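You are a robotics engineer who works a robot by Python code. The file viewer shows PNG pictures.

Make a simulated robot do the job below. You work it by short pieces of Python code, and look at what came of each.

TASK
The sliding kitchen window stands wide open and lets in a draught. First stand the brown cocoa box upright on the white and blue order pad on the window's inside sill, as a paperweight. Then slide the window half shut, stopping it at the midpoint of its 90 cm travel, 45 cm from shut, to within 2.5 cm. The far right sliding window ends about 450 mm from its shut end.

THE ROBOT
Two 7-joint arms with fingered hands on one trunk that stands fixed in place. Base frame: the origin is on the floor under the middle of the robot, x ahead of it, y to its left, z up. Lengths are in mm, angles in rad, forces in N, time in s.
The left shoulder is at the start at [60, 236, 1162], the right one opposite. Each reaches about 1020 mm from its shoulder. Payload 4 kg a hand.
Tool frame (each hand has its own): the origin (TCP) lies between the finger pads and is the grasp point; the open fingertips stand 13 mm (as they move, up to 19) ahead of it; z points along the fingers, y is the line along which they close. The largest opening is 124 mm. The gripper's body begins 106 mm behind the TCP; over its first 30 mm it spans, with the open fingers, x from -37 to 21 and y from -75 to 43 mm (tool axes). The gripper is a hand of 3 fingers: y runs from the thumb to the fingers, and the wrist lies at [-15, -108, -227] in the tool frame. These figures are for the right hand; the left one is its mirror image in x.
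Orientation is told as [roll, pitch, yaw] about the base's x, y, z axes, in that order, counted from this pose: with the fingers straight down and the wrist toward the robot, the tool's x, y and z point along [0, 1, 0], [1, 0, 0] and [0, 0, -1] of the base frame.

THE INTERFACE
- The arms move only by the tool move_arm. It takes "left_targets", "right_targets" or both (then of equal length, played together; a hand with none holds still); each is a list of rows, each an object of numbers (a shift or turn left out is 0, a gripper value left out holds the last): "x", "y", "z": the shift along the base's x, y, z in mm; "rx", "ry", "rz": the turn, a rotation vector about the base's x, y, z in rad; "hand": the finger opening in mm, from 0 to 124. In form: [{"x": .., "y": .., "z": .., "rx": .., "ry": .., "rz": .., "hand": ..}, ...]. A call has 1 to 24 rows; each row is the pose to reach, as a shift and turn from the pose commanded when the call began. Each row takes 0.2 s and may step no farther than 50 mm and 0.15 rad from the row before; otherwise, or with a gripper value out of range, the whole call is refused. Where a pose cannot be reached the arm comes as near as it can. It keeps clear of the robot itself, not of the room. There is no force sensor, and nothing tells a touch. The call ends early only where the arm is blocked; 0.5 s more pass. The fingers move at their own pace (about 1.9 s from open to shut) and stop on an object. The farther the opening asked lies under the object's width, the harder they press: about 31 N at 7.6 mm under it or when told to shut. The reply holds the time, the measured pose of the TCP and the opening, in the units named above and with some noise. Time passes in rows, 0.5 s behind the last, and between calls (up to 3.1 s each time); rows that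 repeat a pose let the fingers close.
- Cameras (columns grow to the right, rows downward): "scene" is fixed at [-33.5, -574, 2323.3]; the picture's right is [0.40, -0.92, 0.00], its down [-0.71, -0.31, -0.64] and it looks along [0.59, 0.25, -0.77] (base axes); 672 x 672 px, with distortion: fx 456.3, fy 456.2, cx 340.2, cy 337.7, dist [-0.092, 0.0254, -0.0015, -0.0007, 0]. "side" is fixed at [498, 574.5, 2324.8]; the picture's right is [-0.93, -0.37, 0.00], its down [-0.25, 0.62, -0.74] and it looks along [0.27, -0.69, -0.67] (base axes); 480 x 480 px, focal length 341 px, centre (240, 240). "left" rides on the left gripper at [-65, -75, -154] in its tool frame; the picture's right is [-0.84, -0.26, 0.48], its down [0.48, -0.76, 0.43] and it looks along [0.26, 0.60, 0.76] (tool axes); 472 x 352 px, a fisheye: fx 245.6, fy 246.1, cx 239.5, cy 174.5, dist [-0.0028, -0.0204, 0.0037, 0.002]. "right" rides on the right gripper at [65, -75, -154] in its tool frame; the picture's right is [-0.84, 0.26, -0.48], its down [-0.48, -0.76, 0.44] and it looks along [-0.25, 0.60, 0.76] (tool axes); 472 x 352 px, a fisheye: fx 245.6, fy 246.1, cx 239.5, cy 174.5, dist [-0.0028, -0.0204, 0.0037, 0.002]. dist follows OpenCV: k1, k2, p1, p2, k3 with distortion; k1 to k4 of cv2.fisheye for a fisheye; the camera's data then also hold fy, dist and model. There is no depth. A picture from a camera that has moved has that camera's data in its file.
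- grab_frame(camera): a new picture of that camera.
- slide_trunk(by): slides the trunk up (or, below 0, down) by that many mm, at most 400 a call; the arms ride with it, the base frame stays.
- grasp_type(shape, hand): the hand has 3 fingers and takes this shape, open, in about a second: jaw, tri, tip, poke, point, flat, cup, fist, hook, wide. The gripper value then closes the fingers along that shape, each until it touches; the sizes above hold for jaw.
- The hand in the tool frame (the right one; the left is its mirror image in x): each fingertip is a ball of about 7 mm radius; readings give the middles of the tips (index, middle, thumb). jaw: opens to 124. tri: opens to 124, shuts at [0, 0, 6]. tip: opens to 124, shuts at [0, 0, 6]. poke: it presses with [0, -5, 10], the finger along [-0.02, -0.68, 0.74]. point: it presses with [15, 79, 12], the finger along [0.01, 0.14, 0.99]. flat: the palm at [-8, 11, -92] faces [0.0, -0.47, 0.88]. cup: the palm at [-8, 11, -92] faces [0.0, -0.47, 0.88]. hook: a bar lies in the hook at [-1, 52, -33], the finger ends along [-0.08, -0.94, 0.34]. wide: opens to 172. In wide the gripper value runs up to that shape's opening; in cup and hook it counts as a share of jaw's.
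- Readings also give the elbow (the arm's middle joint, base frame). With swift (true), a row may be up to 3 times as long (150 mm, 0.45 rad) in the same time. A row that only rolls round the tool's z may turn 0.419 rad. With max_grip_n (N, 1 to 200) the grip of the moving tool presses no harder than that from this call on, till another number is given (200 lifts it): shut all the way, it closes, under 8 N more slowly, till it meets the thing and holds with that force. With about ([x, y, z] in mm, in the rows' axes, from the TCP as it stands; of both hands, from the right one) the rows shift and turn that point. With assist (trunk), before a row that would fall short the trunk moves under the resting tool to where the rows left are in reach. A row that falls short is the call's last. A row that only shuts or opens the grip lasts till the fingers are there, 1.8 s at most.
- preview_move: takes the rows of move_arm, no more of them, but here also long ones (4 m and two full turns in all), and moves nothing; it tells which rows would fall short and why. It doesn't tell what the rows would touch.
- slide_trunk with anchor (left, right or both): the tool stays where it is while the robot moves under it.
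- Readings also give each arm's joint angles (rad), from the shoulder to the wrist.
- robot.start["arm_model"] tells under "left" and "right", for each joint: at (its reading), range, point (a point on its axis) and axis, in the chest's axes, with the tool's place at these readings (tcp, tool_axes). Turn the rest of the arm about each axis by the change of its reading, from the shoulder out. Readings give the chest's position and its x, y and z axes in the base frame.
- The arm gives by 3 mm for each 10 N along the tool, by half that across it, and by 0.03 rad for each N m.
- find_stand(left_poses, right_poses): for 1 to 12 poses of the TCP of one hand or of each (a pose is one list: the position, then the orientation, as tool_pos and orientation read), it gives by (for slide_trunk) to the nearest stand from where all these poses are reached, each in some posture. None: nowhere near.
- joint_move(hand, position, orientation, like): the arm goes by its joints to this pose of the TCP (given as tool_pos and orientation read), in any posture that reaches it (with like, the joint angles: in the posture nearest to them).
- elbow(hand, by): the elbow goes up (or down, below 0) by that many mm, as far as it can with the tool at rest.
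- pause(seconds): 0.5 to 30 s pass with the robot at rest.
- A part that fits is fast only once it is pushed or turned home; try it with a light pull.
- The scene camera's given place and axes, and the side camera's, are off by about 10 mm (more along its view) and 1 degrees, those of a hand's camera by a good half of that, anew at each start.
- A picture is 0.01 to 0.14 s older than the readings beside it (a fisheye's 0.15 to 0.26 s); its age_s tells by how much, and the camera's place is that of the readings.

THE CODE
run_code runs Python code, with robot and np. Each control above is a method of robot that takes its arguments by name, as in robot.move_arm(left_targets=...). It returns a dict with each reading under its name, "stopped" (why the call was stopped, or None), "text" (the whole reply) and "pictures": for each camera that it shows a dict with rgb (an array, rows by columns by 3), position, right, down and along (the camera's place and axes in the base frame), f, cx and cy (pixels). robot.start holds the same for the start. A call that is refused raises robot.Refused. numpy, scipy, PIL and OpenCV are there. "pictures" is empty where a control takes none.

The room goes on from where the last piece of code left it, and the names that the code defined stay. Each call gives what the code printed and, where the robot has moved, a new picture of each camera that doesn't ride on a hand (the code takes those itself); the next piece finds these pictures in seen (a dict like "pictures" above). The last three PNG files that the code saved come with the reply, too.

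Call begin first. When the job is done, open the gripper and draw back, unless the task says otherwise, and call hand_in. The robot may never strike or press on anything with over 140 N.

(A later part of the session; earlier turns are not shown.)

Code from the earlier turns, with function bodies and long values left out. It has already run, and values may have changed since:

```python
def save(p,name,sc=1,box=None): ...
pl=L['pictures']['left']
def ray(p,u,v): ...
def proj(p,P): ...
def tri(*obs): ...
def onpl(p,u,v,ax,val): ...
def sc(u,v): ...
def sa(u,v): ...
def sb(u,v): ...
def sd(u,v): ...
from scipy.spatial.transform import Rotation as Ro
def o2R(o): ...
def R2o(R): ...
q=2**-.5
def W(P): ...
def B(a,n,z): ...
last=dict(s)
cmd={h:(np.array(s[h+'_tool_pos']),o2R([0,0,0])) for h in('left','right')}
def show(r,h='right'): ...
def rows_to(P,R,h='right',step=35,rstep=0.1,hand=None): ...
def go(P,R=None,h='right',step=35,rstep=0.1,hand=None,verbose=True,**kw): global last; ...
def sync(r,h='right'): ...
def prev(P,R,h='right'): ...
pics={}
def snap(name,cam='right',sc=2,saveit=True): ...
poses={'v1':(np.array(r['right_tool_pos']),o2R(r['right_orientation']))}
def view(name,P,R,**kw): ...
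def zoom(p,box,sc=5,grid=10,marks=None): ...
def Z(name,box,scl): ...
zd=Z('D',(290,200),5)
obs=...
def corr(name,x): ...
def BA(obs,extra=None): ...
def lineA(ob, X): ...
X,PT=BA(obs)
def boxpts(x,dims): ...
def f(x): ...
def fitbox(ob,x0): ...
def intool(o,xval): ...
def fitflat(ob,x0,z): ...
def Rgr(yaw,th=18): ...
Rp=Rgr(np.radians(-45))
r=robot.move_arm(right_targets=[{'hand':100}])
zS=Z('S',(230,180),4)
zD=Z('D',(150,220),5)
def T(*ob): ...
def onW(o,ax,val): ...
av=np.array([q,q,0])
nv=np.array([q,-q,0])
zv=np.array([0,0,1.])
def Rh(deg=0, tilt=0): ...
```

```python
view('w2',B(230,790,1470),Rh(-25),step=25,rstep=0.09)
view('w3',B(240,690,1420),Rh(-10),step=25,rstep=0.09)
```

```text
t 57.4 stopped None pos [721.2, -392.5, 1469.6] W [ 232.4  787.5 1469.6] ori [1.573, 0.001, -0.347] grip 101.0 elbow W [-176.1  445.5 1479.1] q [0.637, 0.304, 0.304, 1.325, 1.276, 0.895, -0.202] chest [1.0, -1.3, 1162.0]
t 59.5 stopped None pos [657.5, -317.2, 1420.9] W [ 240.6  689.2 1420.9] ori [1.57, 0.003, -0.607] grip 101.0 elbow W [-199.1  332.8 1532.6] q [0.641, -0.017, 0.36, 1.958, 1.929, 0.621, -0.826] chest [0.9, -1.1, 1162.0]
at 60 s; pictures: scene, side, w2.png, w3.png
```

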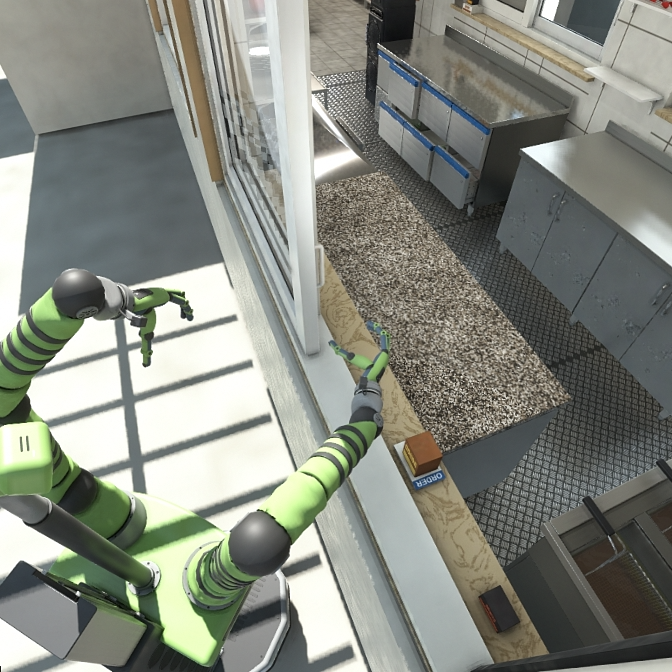

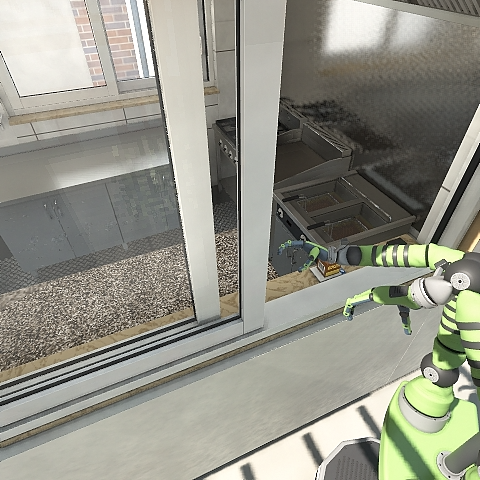

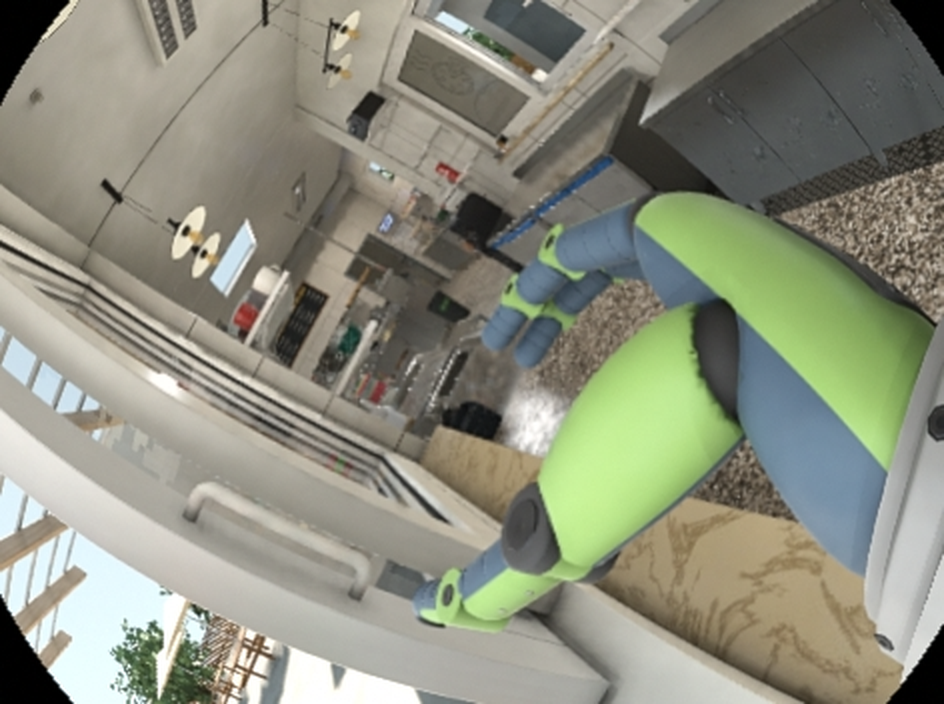

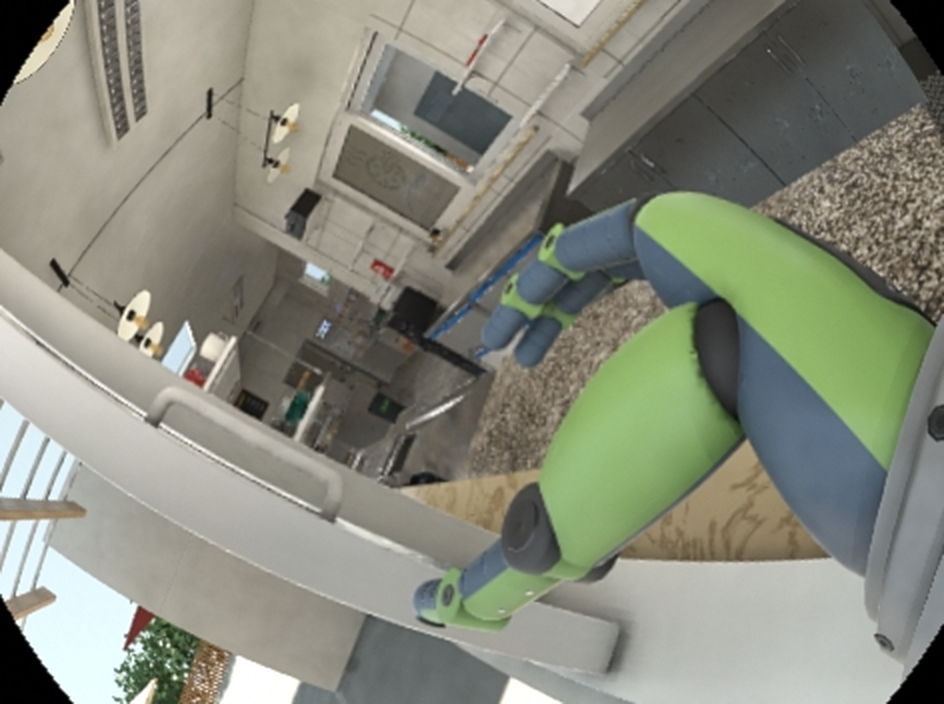

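```python
zoom(pics['w1'],(50,262,250,352),6).save('a.png')
zoom(pics['w2'],(80,225,320,352),5).save('b.png')
zoom(pics['w3'],(60,180,320,352),5).save('c.png')
```

```text
at 60 s; pictures: a.png, b.png, c.png
```

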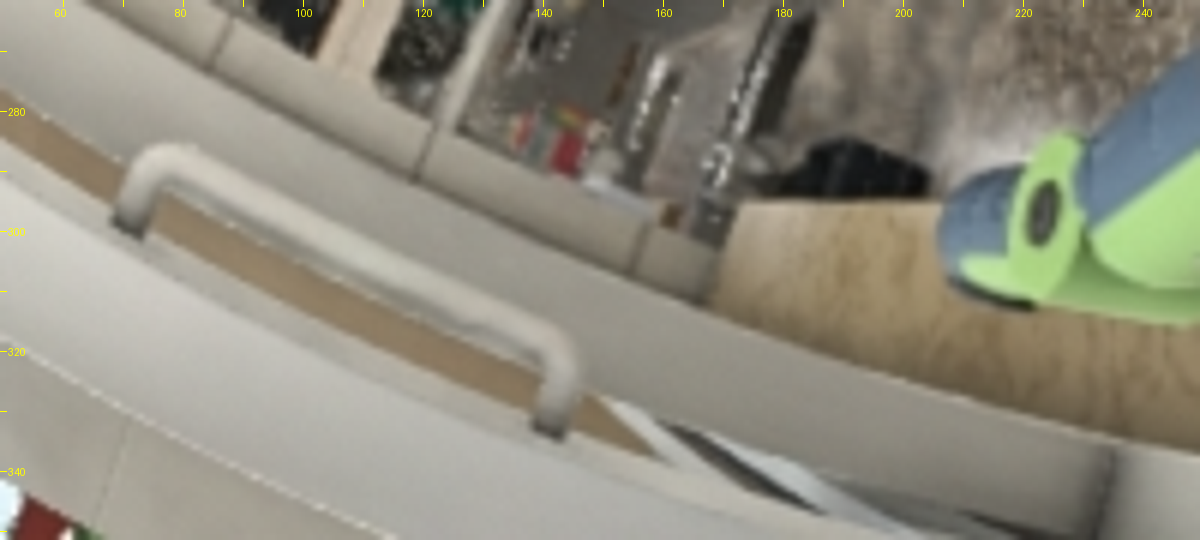

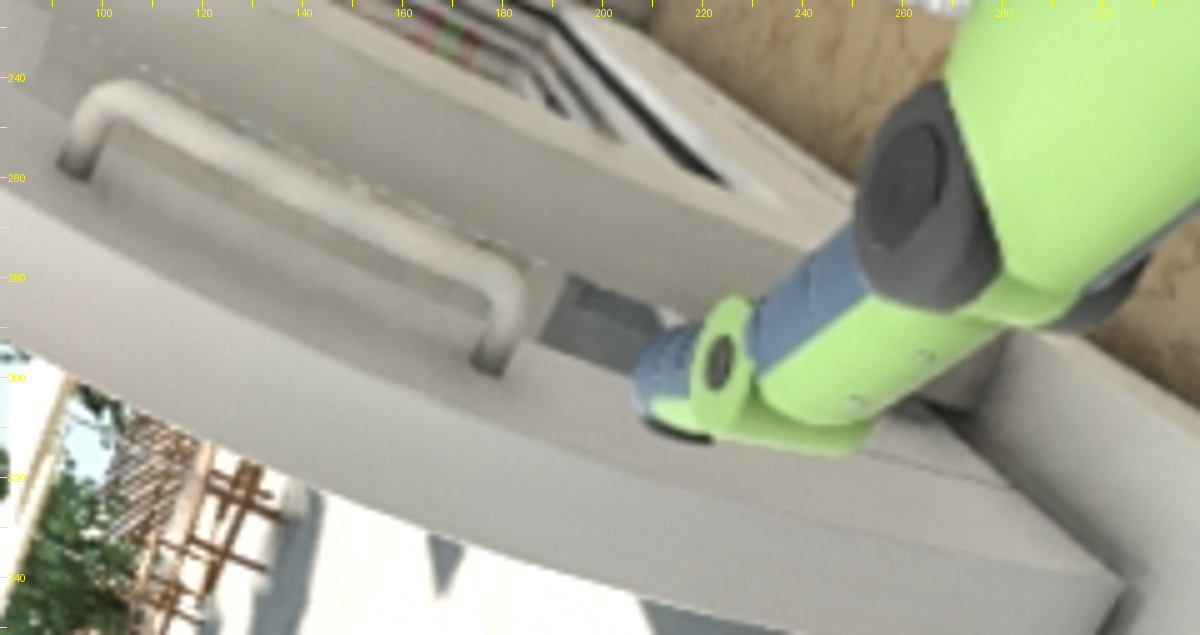

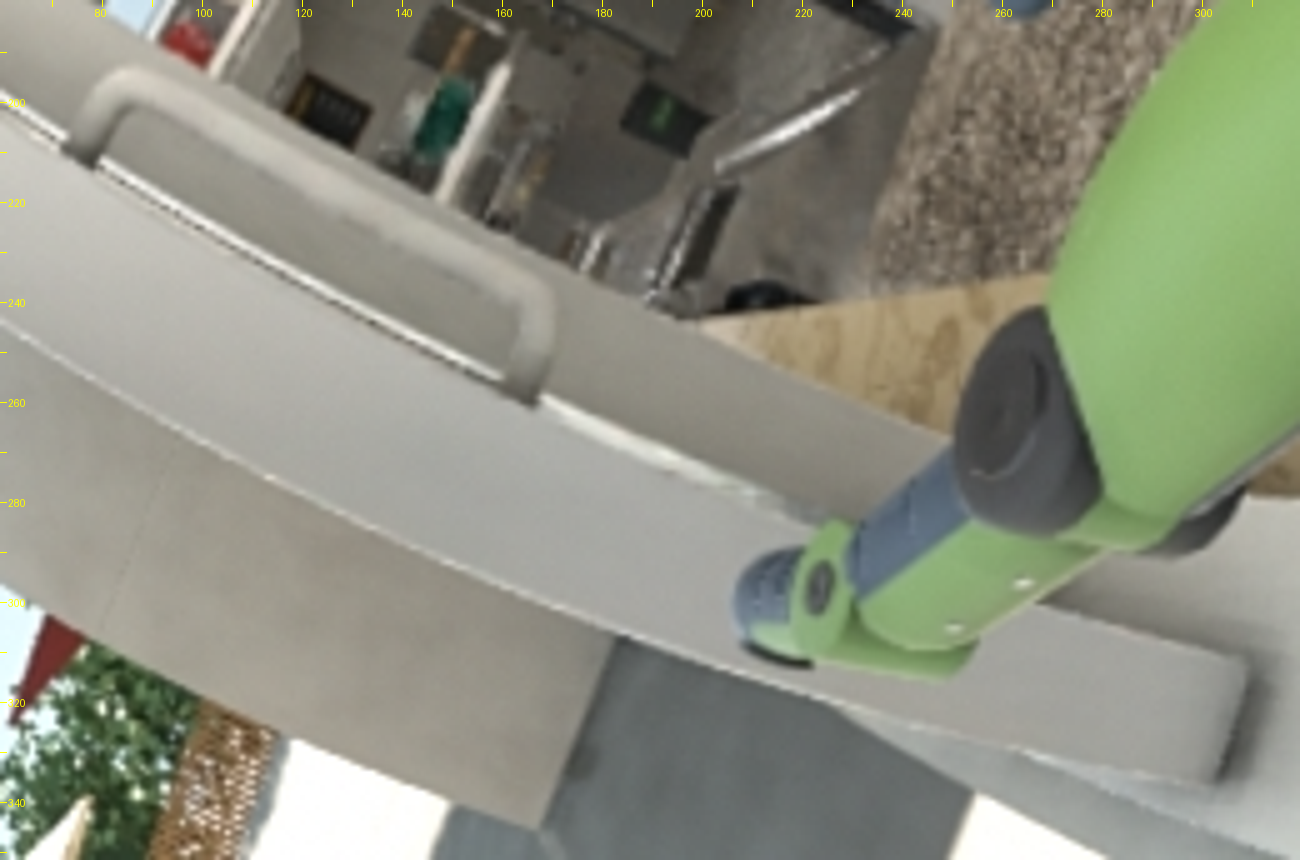

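```python
w1=Z('w1',(50,262),6);w2=Z('w2',(80,225),5);w3=Z('w3',(60,180),5)
obs['hTopFoot']=[w1(128,229),w2(74,170),w3(80,158)]
obs['hBotFoot']=[w1(549,433),w2(488,368),w3(520,398)]
obs['hTopBend']=[w1(160,164),w2(113,102),w3(121,88),zS(367,266)]
obs['hBotBend']=[w1(553,343),w2(503,280),w3(530,299),zS(368,420)]
obs['sashIn']=[w2(1122,581),w3(1247,660),zS(357,685)]
obs['sashOut']=[w3(1216,783),zS(305,698),zD(568,535),('r0',316/2-.5,205/2-.5)]
X,PT=BA(obs)
```

```text
[[-5.13900e-01  2.05300e-01 -1.00415e+01 -1.54000e-02  7.70000e-03
  -3.40000e-03]
 [-2.33280e+00 -1.62950e+00 -3.60210e+00 -2.70000e-03 -1.30000e-03
   6.70000e-03]
 [-2.58380e+00  2.65500e+00 -9.00000e-03 -4.10000e-03 -1.30000e-03
   4.60000e-03]
 [ 0.00000e+00 -0.00000e+00  0.00000e+00  0.00000e+00 -0.00000e+00
  -0.00000e+00]]
padFL [ 604.9 -561.5 1149.6] W [  30.7  824.8 1149.6] [0.4, 0.8, 0.7, 1.0, 0.5, 0.7, 0.4, 0.4, 0.1]
padNL [ 541.3 -498.8 1151.9] W [  30.   735.4 1151.9] [0.9, 0.5, 0.9, 1.0, 0.4, 0.5, 0.5, 0.8]
padFR [ 506.1 -659.2 1150.6] W [-108.2  824.  1150.6] [0.2, 0.5, 0.4, 0.4, 0.3, 0.3, 0.5, 0.6]
padNR [ 443.1 -596.5 1149.1] W [-108.4  735.1 1149.1] [0.4, 0.8, 0.2, 1.3, 0.5, 0.3, 0.8, 2.4]
padFB [ 521.2 -642.  1154.1] W [ -85.4  822.5 1154.1] [0.1, 0.1, 0.6, 0.3]
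padNB [ 458.3 -579.3 1154.9] W [ -85.6  733.7 1154.9] [0.9, 0.5, 1.2, 0.6]
bTFL [ 426.6 -742.4 1221.2] W [-223.3  826.6 1221.2] [0.7, 0.7, 0.9, 0.7, 1.4, 0.6, 0.5]
bTFR [ 391.2 -812.6 1221.8] W [-298.   851.2 1221.8] [0.6, 0.4, 0.8, 0.4, 1.0, 0.2]
bTNR [ 328.1 -778.6 1225.1] W [-318.6  782.6 1225.1] [1.0, 0.4, 0.5, 0.7]
bTNL [ 365.2 -711.9 1220.2] W [-245.2  761.6 1220.2] [0.6, 0.6, 2.1, 2.1, 1.4, 0.2, 0.4]
bBNL [ 365.1 -710.9 1143.7] W [-244.5  760.9 1143.7] [0.2, 0.9, 0.2, 0.2, 0.5, 1.0, 0.4]
bBNR [ 328.8 -781.1 1146.6] W [-319.9  784.8 1146.6] [0.3, 0.4]
hTopFoot [ 754.9 -159.9 1578.6] W [ 420.8  646.8 1578.6] [0.4, 0.3, 0.3]
hBotFoot [ 753.9 -160.5 1440.3] W [ 419.7  646.6 1440.3] [0.4, 0.4, 0.3]
hTopBend [ 773.7 -174.9 1577.2] W [ 423.4  670.8 1577.2] [0.5, 0.7, 0.6, 1.6]
hBotBend [ 775.9 -177.1 1447.6] W [ 423.4  673.9 1447.6] [0.2, 0.5, 0.4, 1.9]
sashIn [ 728.4 -183.  1201.1] W [ 385.6  644.5 1201.1] [0.0, 0.3, 0.7]
sashOut [ 699.4 -151.3 1196.1] W [ 387.6  601.5 1196.1] [0.3, 0.6, 0.6, 0.3]
at 60 s; pictures: none, as the robot has not moved
```

```python
r=go(B(240,740,1510),Rh(-20),step=25)
r=robot.grasp_type(shape='hook',hand='right');print(r['text'])
poses['h0']=(np.array(r['right_tool_pos']),o2R(r['right_orientation']))
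snap('h0');snap('Lh',cam='left')
```

```text
t 61.6 stopped None pos [693.7, -351.1, 1509.5] W [ 242.3  738.8 1509.5] ori [1.57, 0.002, -0.435] grip 101.0 elbow W [-186.7  387.4 1511.5] q [0.613, 0.133, 0.34, 1.499, 1.344, 0.738, -0.213] chest [1.0, -1.2, 1162.0]
time: 63.2
left_tool_pos: [361.8, -16.0, 1594.2]
left_orientation: [0.001, 0.001, 0.001]
left_gripper_width: 123.8
left_shape: jaw
left_fingertips: [[-7.9, 69.7, 5.1], [9.3, 68.8, 5.2], [-0.2, -68.5, 2.1]]
left_joint angles: [-1.497, 0.325, -0.545, 0.908, -0.56, 1.787, 0.7]
left_elbow: [92.3, 214.1, 1558.1]
right_tool_pos: [693.8, -351.3, 1509.6]
right_orientation: [1.572, 0.001, -0.437]
right_gripper_width: 39.9
right_shape: hook
right_fingertips: [[8.6, 39.2, -17.3], [-11.3, 42.2, -8.7], [57.6, 71.4, -48.2]]
right_joint angles: [0.614, 0.133, 0.342, 1.501, 1.349, 0.738, -0.216]
right_elbow: [141.9, -406.0, 1511.5]
trunk travel left (down, up): [-525.0, 65.0]
chest position: [1.0, -1.2, 1162.0]
chest axes: [[1.0, 0.0, -0.0011], [0.0, 1.0, 0.001], [0.0011, -0.001, 1.0]]
at 63 s; pictures: scene, side, h0.png, Lh.png
```

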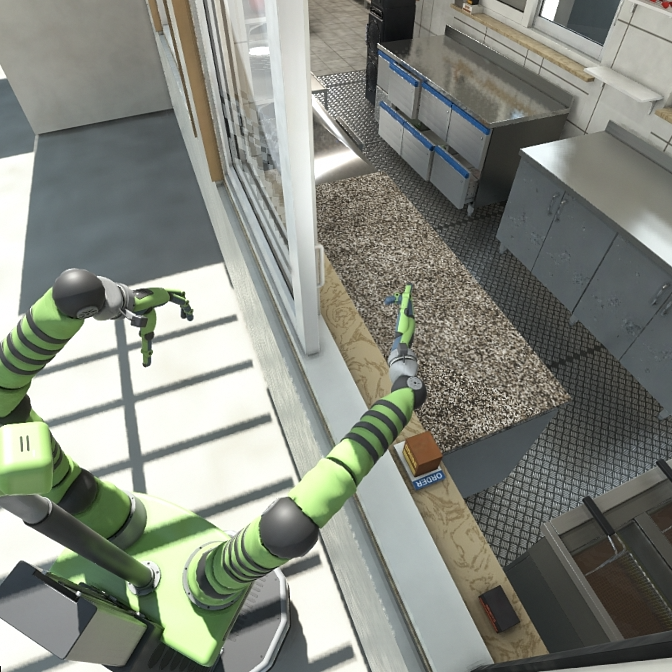

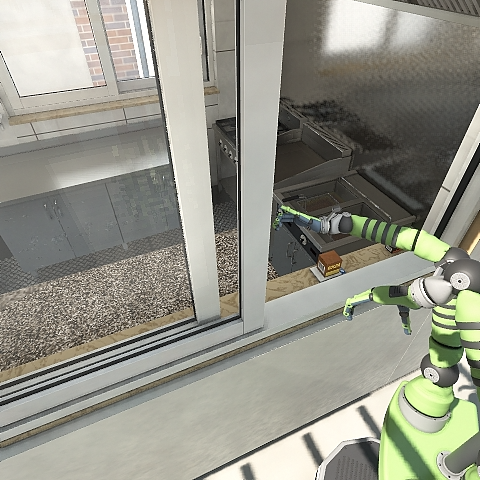

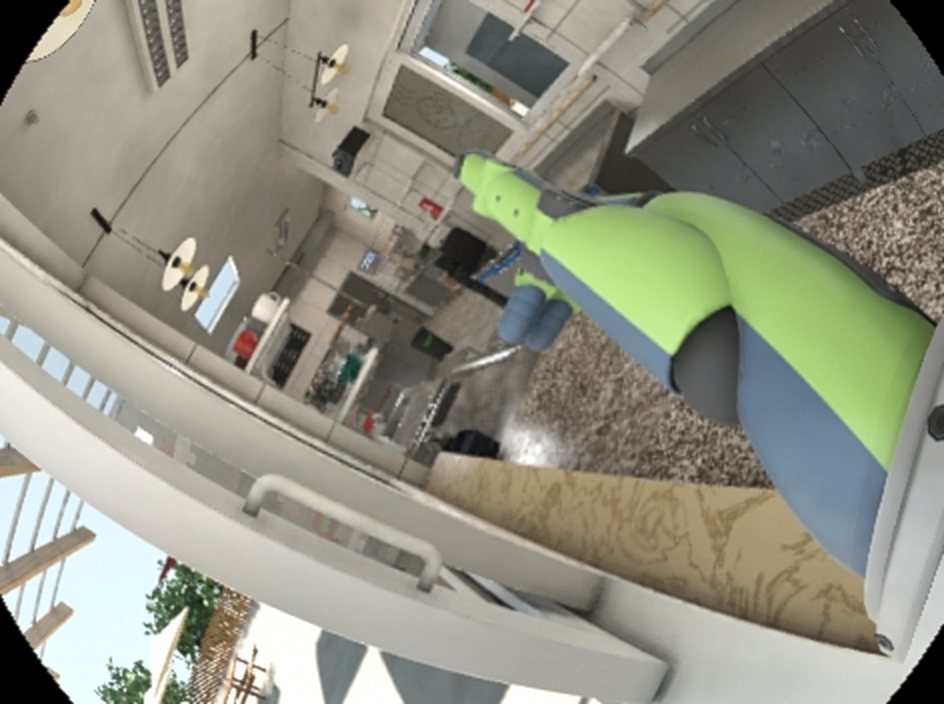

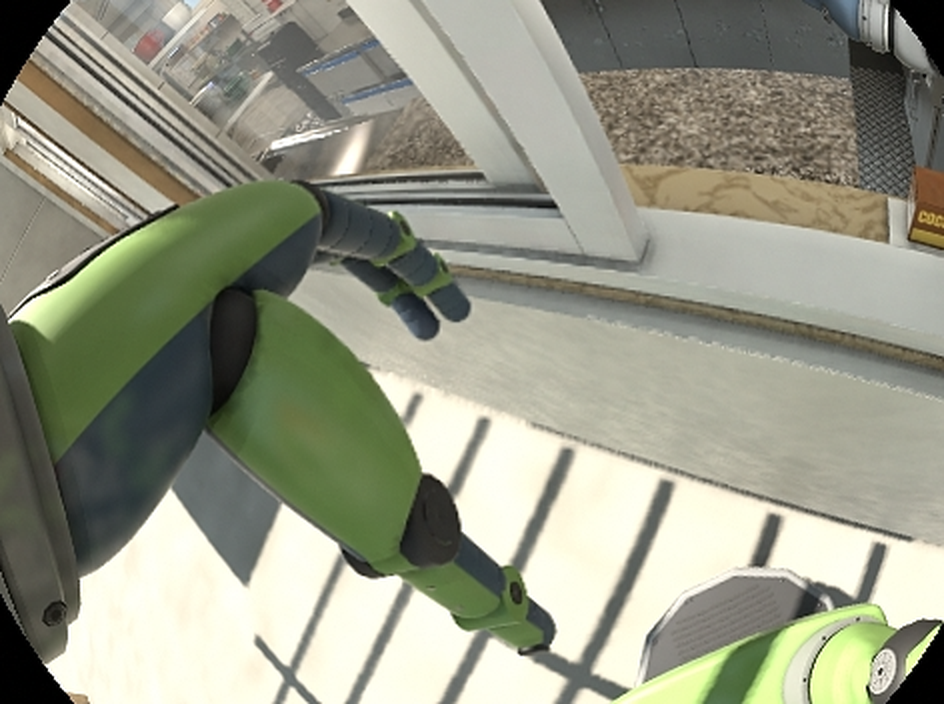

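```python
Rk=Rh(-27)
def tcp_for(a,n,z,R=None):
    R=Rk if R is None else R
    return B(a,n,z)-R@np.array([-1,52,-33.])
def tipsW(r):
    P=np.array(r['right_tool_pos']);R=o2R(r['right_orientation'])
    print('tips W',[W(P+R@t).tolist() for t in r['right_fingertips']],'hook W',W(P+R@[-1,52,-33]))
P0,Rc=cmd['right'];rv=Ro.from_matrix(Rk@Rc.T).as_rotvec()
rows=[dict(zip(['x','y','z','rx','ry','rz'],[float(v) for v in np.r_[tcp_for(*w)-P0,rv]])) for w in [(300,725,1505),(438,725,1505),(438,677,1505),(200,677,1505),(-40,677,1505),(-20,677,1505),(-20,730,1505)]]
print(robot.preview_move(right_targets=rows)['text'])
r=go(tcp_for(320,725,1505),Rk,step=20);tipsW(r)
view('h1',tcp_for(438,725,1505),Rk,step=15);tipsW(last)
p=corr('h1',X)
zoom(pics['h1'],(80,60,400,352),3,marks=[proj(p,PT[k]) for k in PT if k[0] in 'hs']).save('a.png')
```

```text
every row is in reach
right fingertips at the last pose, as now bent (base frame): [[496.0, -510.0, 1515.0], [502.0, -503.0, 1496.0], [517.0, -549.0, 1564.0]]
t 65.0 stopped None pos [700.7, -237.3, 1506.3] W [ 327.7  663.3 1506.3] ori [1.572, 0.001, -0.316] grip 39.9 elbow W [-173.7  391.9 1513. ] q [0.487, 0.157, 0.421, 1.571, 1.37, 0.634, -0.265] chest [1.0, -1.0, 1162.0]
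tips W [[330.0, 706.1, 1514.8], [339.2, 705.6, 1496.1], [317.5, 747.2, 1564.4]] hook W [ 321.8  724.6 1505.2]
t 67.7 stopped None pos [783.9, -155.3, 1504.7] W [ 444.5  664.1 1504.7] ori [1.572, 0.001, -0.316] grip 39.9 elbow W [-105.6  443.2 1483.8] q [0.278, 0.382, 0.443, 1.361, 1.232, 0.415, -0.183] chest [1.3, 0.1, 1163.9]
tips W [[446.8, 706.9, 1513.2], [456.0, 706.5, 1494.5], [434.3, 748.1, 1562.8]] hook W [ 438.6  725.4 1503.6]
at 68 s; pictures: scene, side, h1.png, a.png
```

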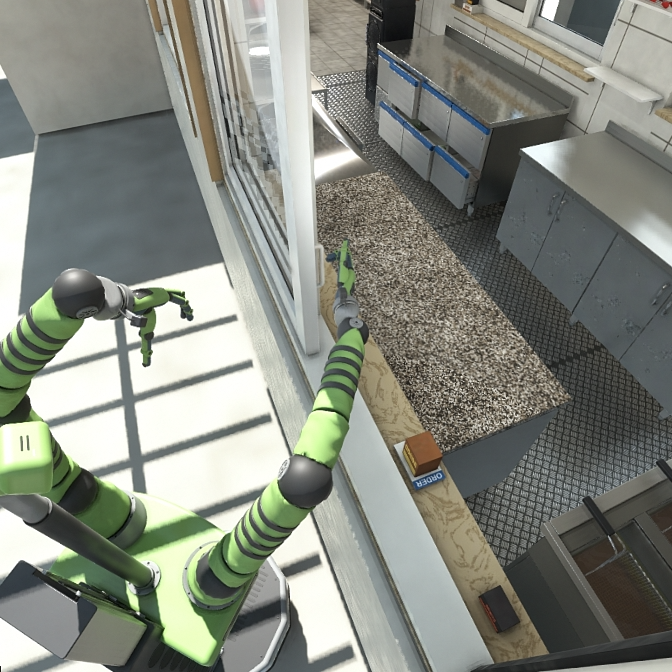

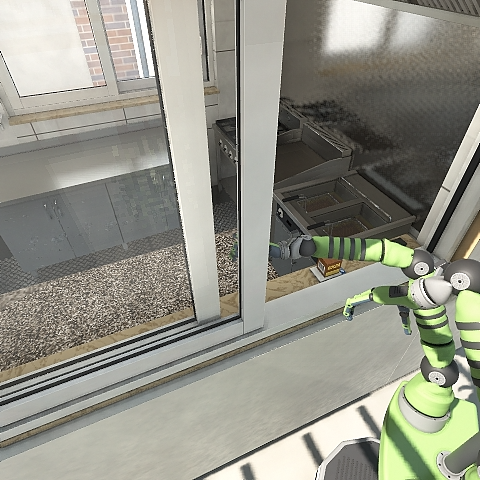

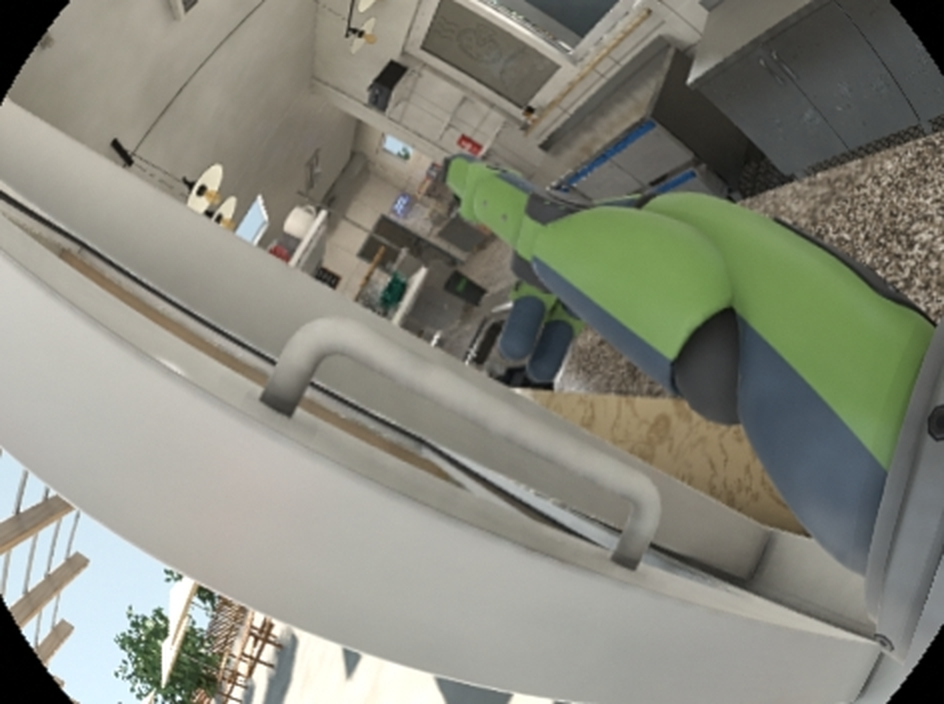

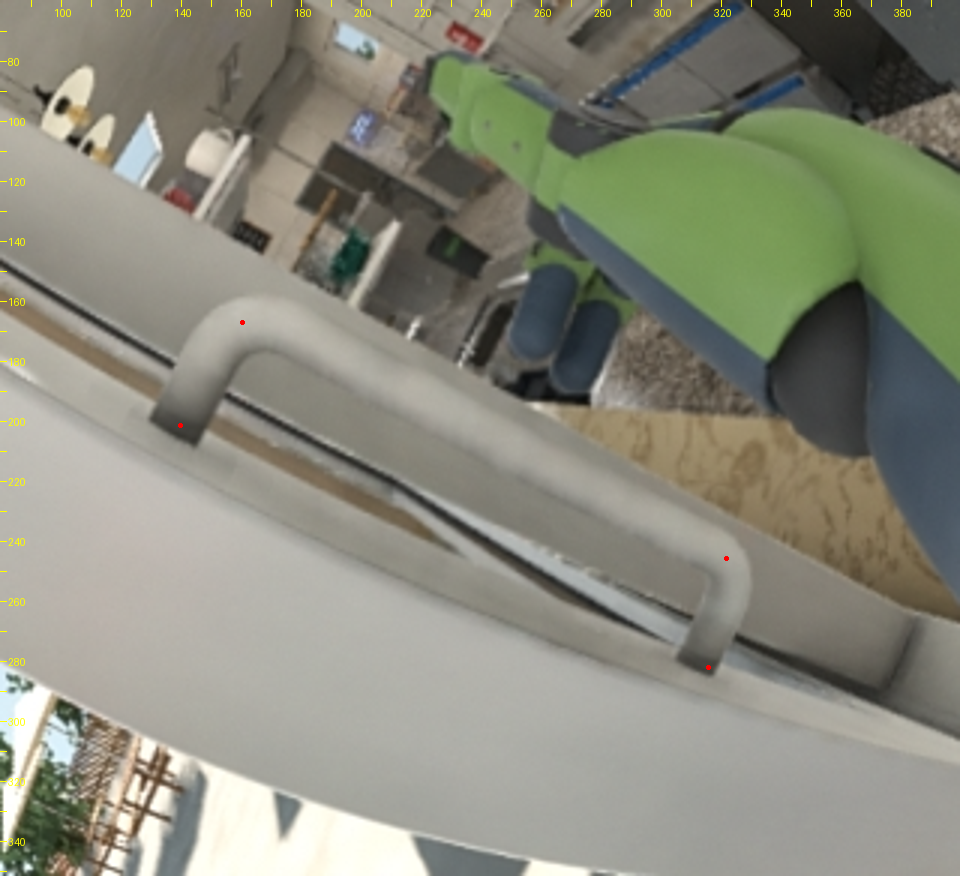

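```python
def tipmarks(name,r):
    P,R=poses[name];return [proj(corr(name,X),P+R@t) for t in r['right_fingertips']]
print(last['right_fingertips'],tipmarks('h1',last))
view('h2',tcp_for(436,695,1505),Rk,step=8);tipsW(last)
view('h3',tcp_for(436,677,1505),Rk,step=4);tipsW(last)
p=corr('h3',X)
zoom(pics['h3'],(130,60,400,300),4,marks=[proj(p,PT[k]) for k in PT if k[0] in 'hs']+tipmarks('h3',last)).save('a.png')
```

```text
[[8.6, 39.2, -17.3], [-10.1, 43.0, -8.9], [58.2, 70.2, -47.0]] [array([259.19600103, 168.32608217]), array([273.1874207 , 180.58365119]), array([233.23049338,  84.85997583])]
t 69.7 stopped None pos [761.6, -134.6, 1505.1] W [ 443.4  633.7 1505.1] ori [1.572, 0.001, -0.316] grip 39.9 elbow W [-119.1  431.6 1494.8] q [0.3, 0.33, 0.496, 1.459, 1.332, 0.37, -0.279] chest [1.3, 0.1, 1163.9]
tips W [[445.7, 676.5, 1513.6], [454.9, 676.1, 1494.9], [433.2, 717.7, 1563.2]] hook W [ 437.4  695.  1504. ]
t 71.6 stopped None pos [749.6, -122.6, 1508.3] W [ 443.4  616.7 1508.3] ori [1.571, 0.004, -0.32] grip 39.9 elbow W [-123.4  421.9 1500.6] q [0.304, 0.305, 0.522, 1.504, 1.386, 0.344, -0.328] chest [1.2, 0.2, 1163.9]
tips W [[445.5, 659.6, 1516.7], [454.7, 659.1, 1498.0], [433.0, 700.8, 1566.2]] hook W [ 437.2  678.  1507.1]
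at 72 s; pictures: scene, side, h2.png, h3.png, a.png
```

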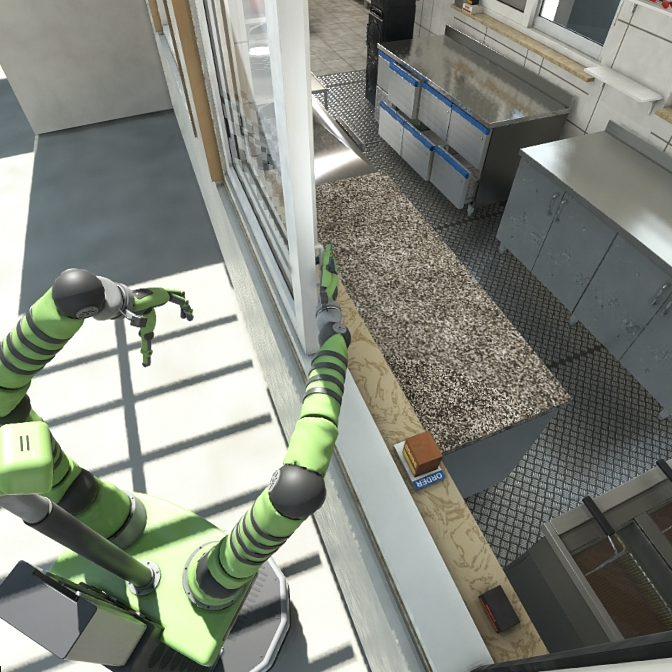

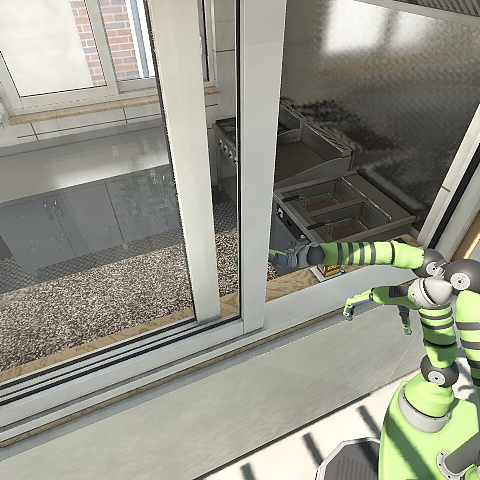

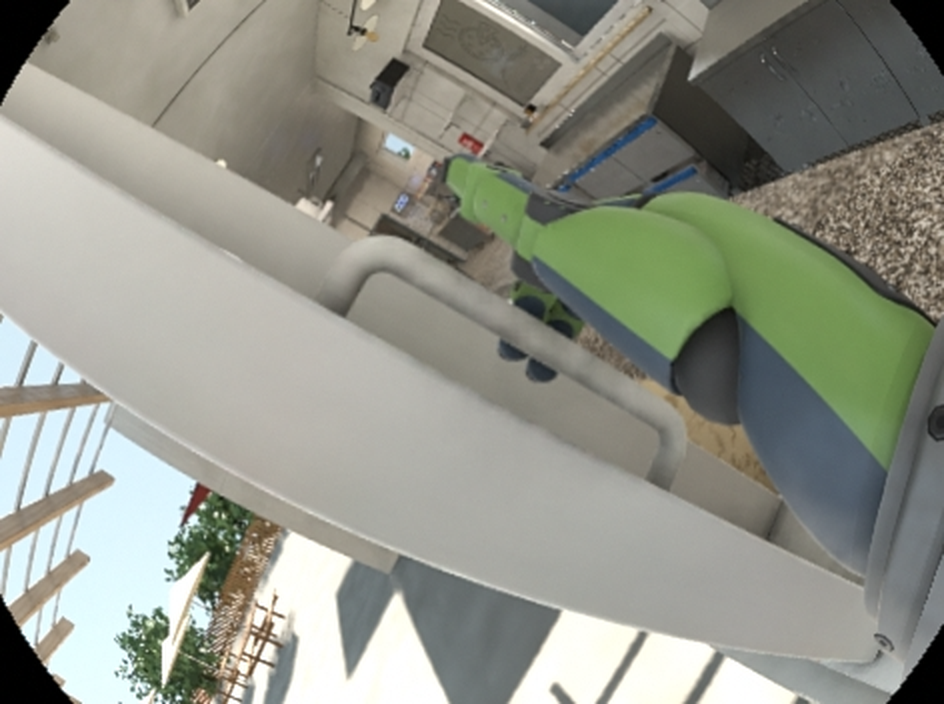

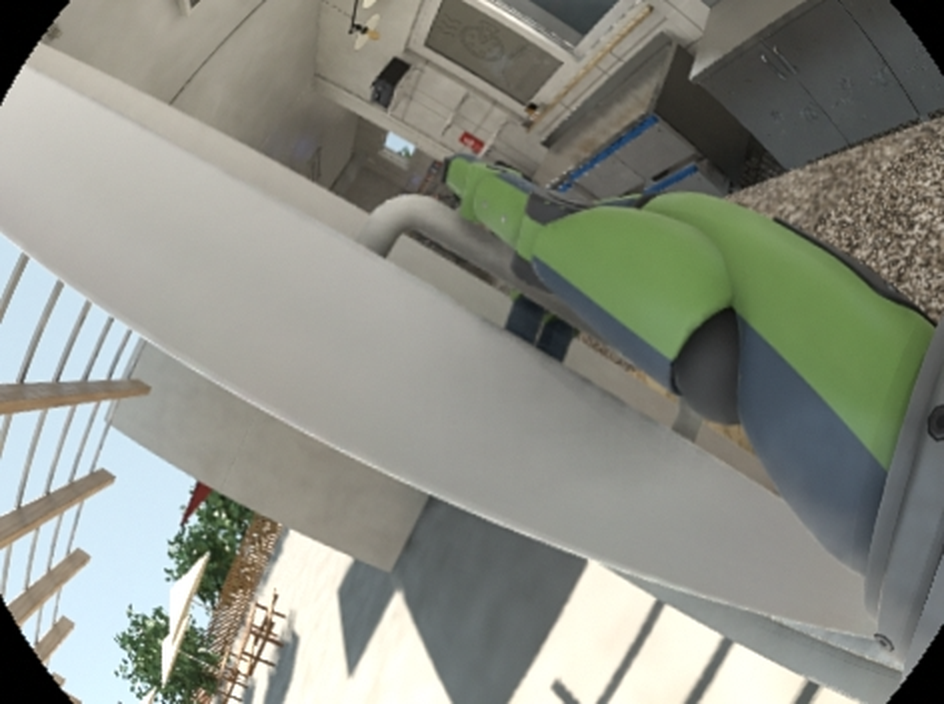

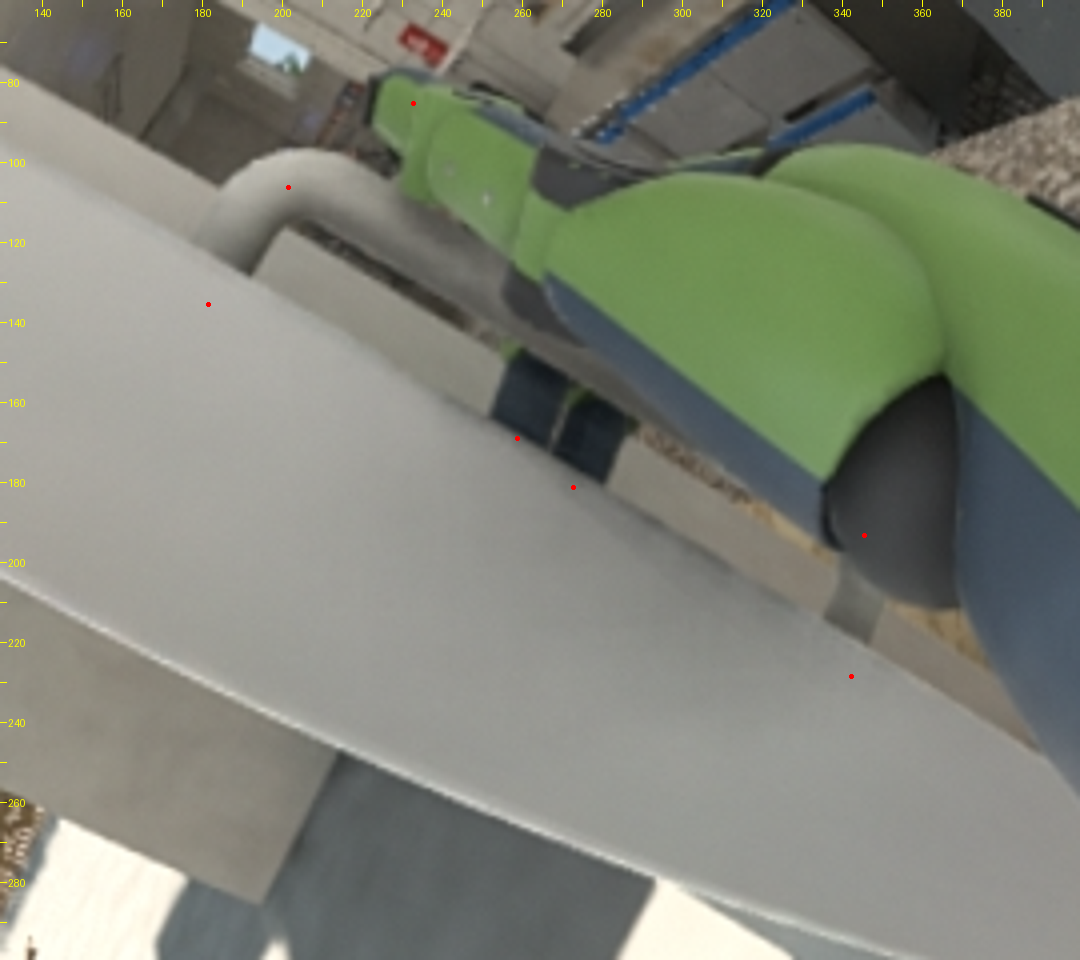

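```python
go(tcp_for(420,676,1505),Rk,step=3,max_grip_n=200);tipsW(last)
view('h4',tcp_for(365,676,1505),Rk,step=5);tipsW(last);print(last['right_fingertips'])
```

```text
t 73.7 stopped None pos [737.8, -128.8, 1507.3] W [ 430.6  612.8 1507.3] ori [1.569, 0.0, -0.311] grip 39.9 elbow W [-133.5  413.9 1504.7] q [0.333, 0.271, 0.522, 1.541, 1.408, 0.377, -0.344] chest [1.7, 0.6, 1163.9]
tips W [[433.4, 655.9, 1514.0], [441.8, 654.6, 1497.9], [421.0, 696.6, 1565.6]] hook W [ 425.   674.1 1506.4]
t 76.4 stopped None pos [700.8, -167.2, 1506.7] W [ 377.3  613.8 1506.7] ori [1.566, 0.001, -0.295] grip 39.9 elbow W [-166.4  388.7 1518.5] q [0.422, 0.162, 0.492, 1.628, 1.429, 0.51, -0.333] chest [2.3, -0.1, 1162.0]
tips W [[379.5, 655.9, 1514.1], [390.5, 656.4, 1496.5], [369.2, 697.8, 1565.1]] hook W [ 372.7  675.2 1505.8]
[[7.4, 38.2, -17.9], [-10.2, 43.8, -8.4], [58.2, 70.2, -47.0]]
at 77 s; pictures: scene, side, h4.png
```

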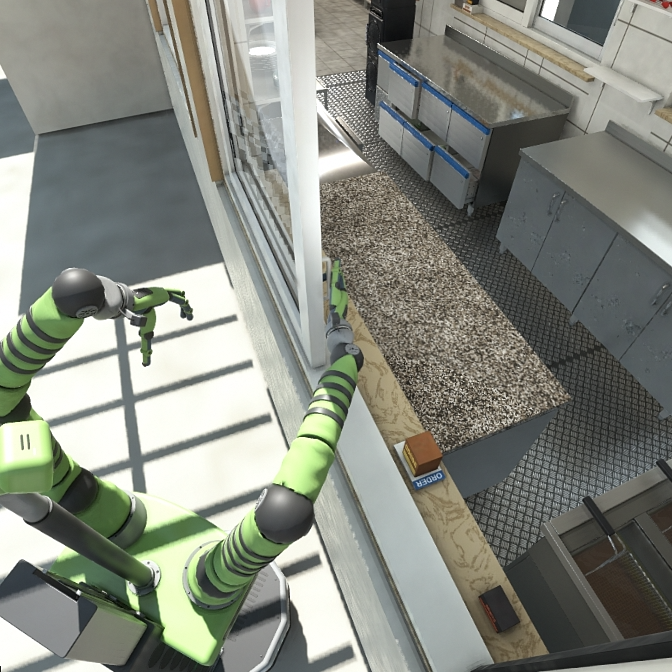

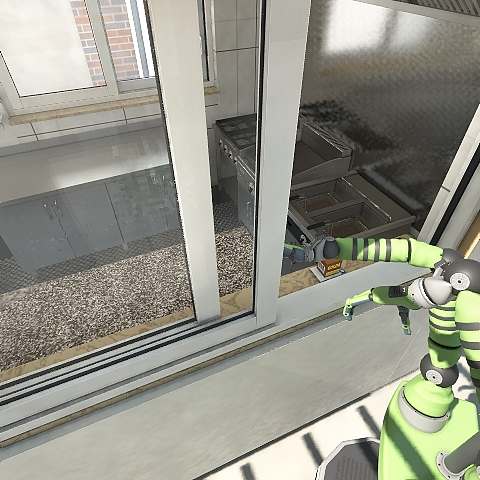

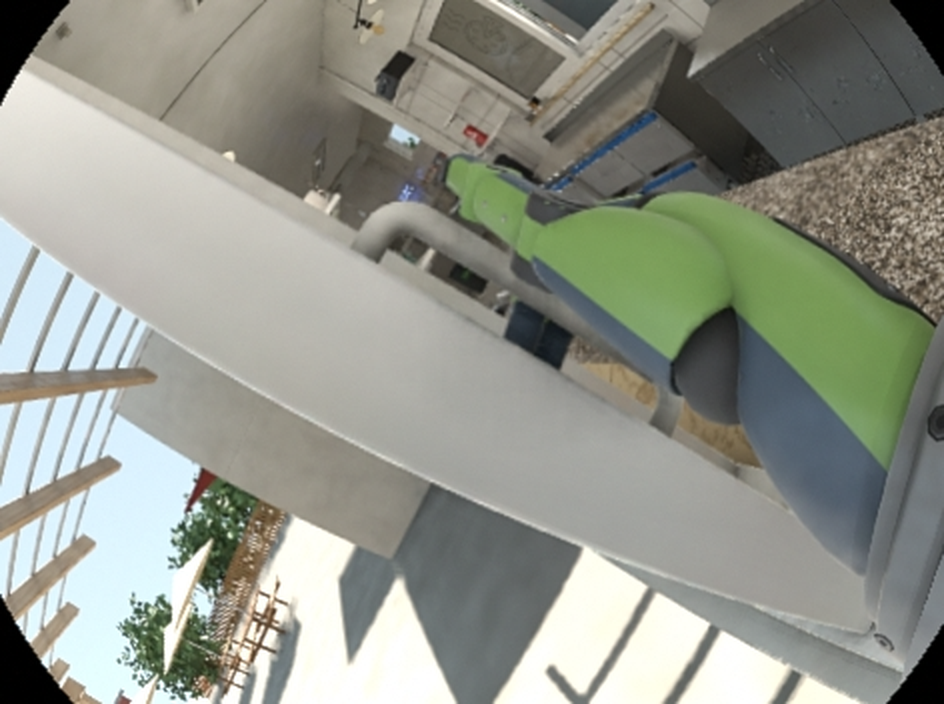

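```python
view('h5',tcp_for(180,676,1505),Rk,step=8);tipsW(last);print(last['right_fingertips'])
```

```text
t 82.4 stopped None pos [569.0, -298.6, 1505.6] W [ 191.2  613.5 1505.6] ori [1.569, 0.004, -0.293] grip 39.8 elbow W [-210.6  285.2 1543.7] q [0.7, -0.147, 0.314, 1.82, 1.442, 0.986, -0.283] chest [1.8, -0.5, 1161.5]
tips W [[193.5, 655.6, 1512.9], [204.5, 656.0, 1495.2], [183.2, 697.7, 1563.6]] hook W [ 186.7  674.9 1504.5]
[[7.4, 38.2, -17.9], [-10.2, 43.8, -8.4], [58.2, 70.2, -47.0]]
at 83 s; pictures: scene, side, h5.png
```

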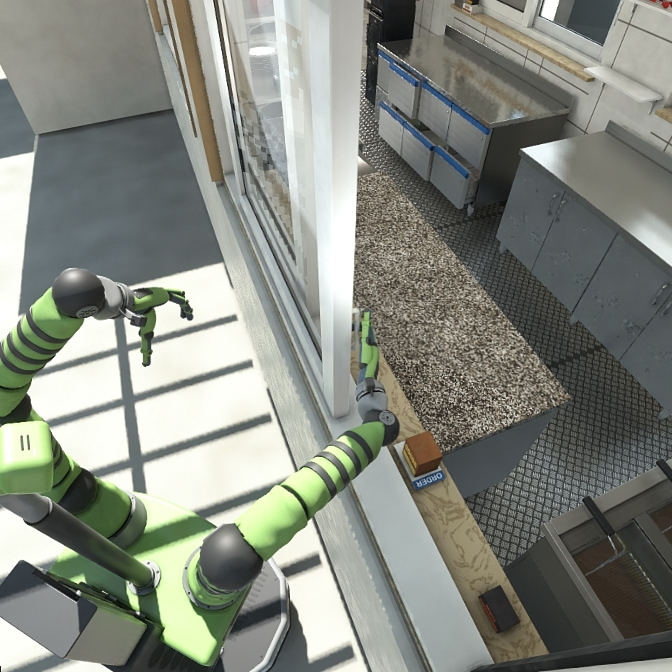

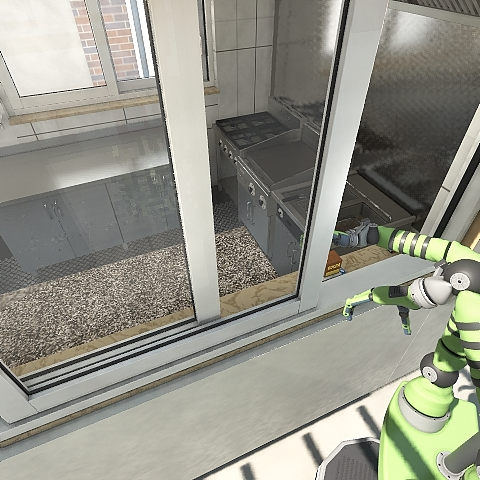

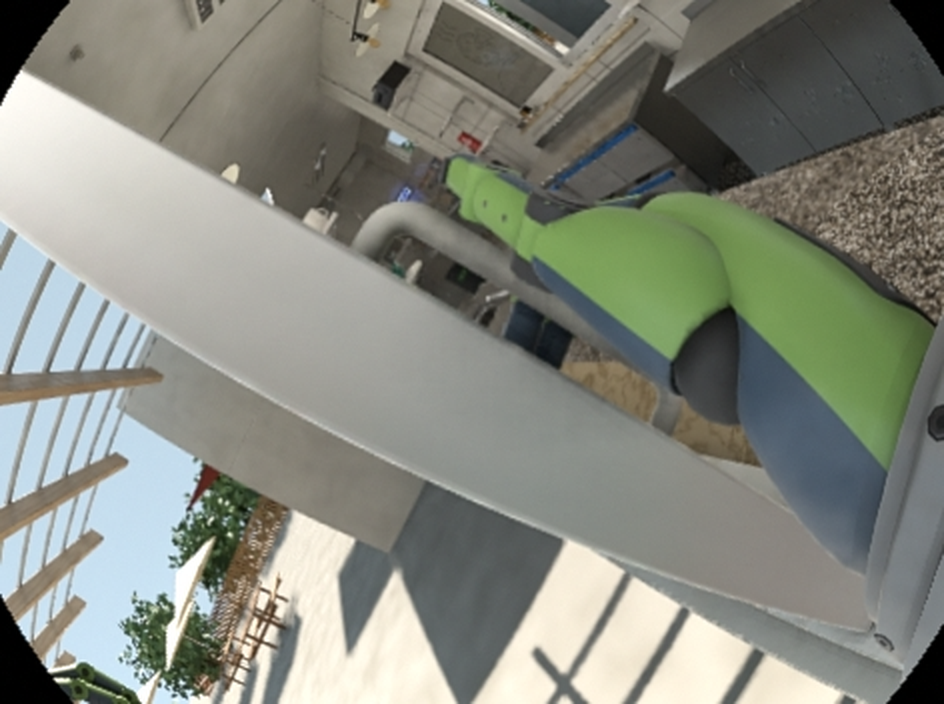

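```python
go(tcp_for(80,676,1505),Rk,step=8);tipsW(last)
view('h6',tcp_for(-5,676,1505),Rk,step=6);tipsW(last);print(last['right_fingertips'])
snap('S6',cam='scene',saveit=False);snap('D6',cam='side',saveit=False)
zoom(pics['S6'],(310,400,460,540),6).save('a.png')
zoom(pics['D6'],(290,220,460,330),6).save('b.png')
```

```text
t 86.2 stopped None pos [498.3, -368.9, 1506.5] W [  91.5  613.2 1506.5] ori [1.569, 0.002, -0.293] grip 39.6 elbow W [-216.   260.  1548.1] q [0.77, -0.218, 0.131, 1.827, 1.395, 1.244, -0.258] chest [1.5, -0.5, 1161.5]
tips W [[93.8, 655.3, 1513.9], [104.8, 655.8, 1496.2], [83.4, 697.3, 1564.6]] hook W [  87.   674.6 1505.5]
t 89.8 stopped None pos [438.4, -429.4, 1504.3] W [   6.4  613.6 1504.3] ori [1.569, 0.005, -0.29] grip 39.6 elbow W [-224.1  253.6 1546.7] q [0.824, -0.229, -0.031, 1.784, 1.353, 1.463, -0.246] chest [1.6, -0.7, 1161.5]
tips W [[9.4, 654.9, 1510.9], [19.8, 656.1, 1493.9], [-1.4, 697.9, 1562.2]] hook W [   2.   675.1 1503.1]
[[6.8, 37.7, -17.0], [-10.2, 43.8, -8.4], [58.2, 70.2, -47.0]]
at 90 s; pictures: scene, side, h6.png, a.png, b.png
```

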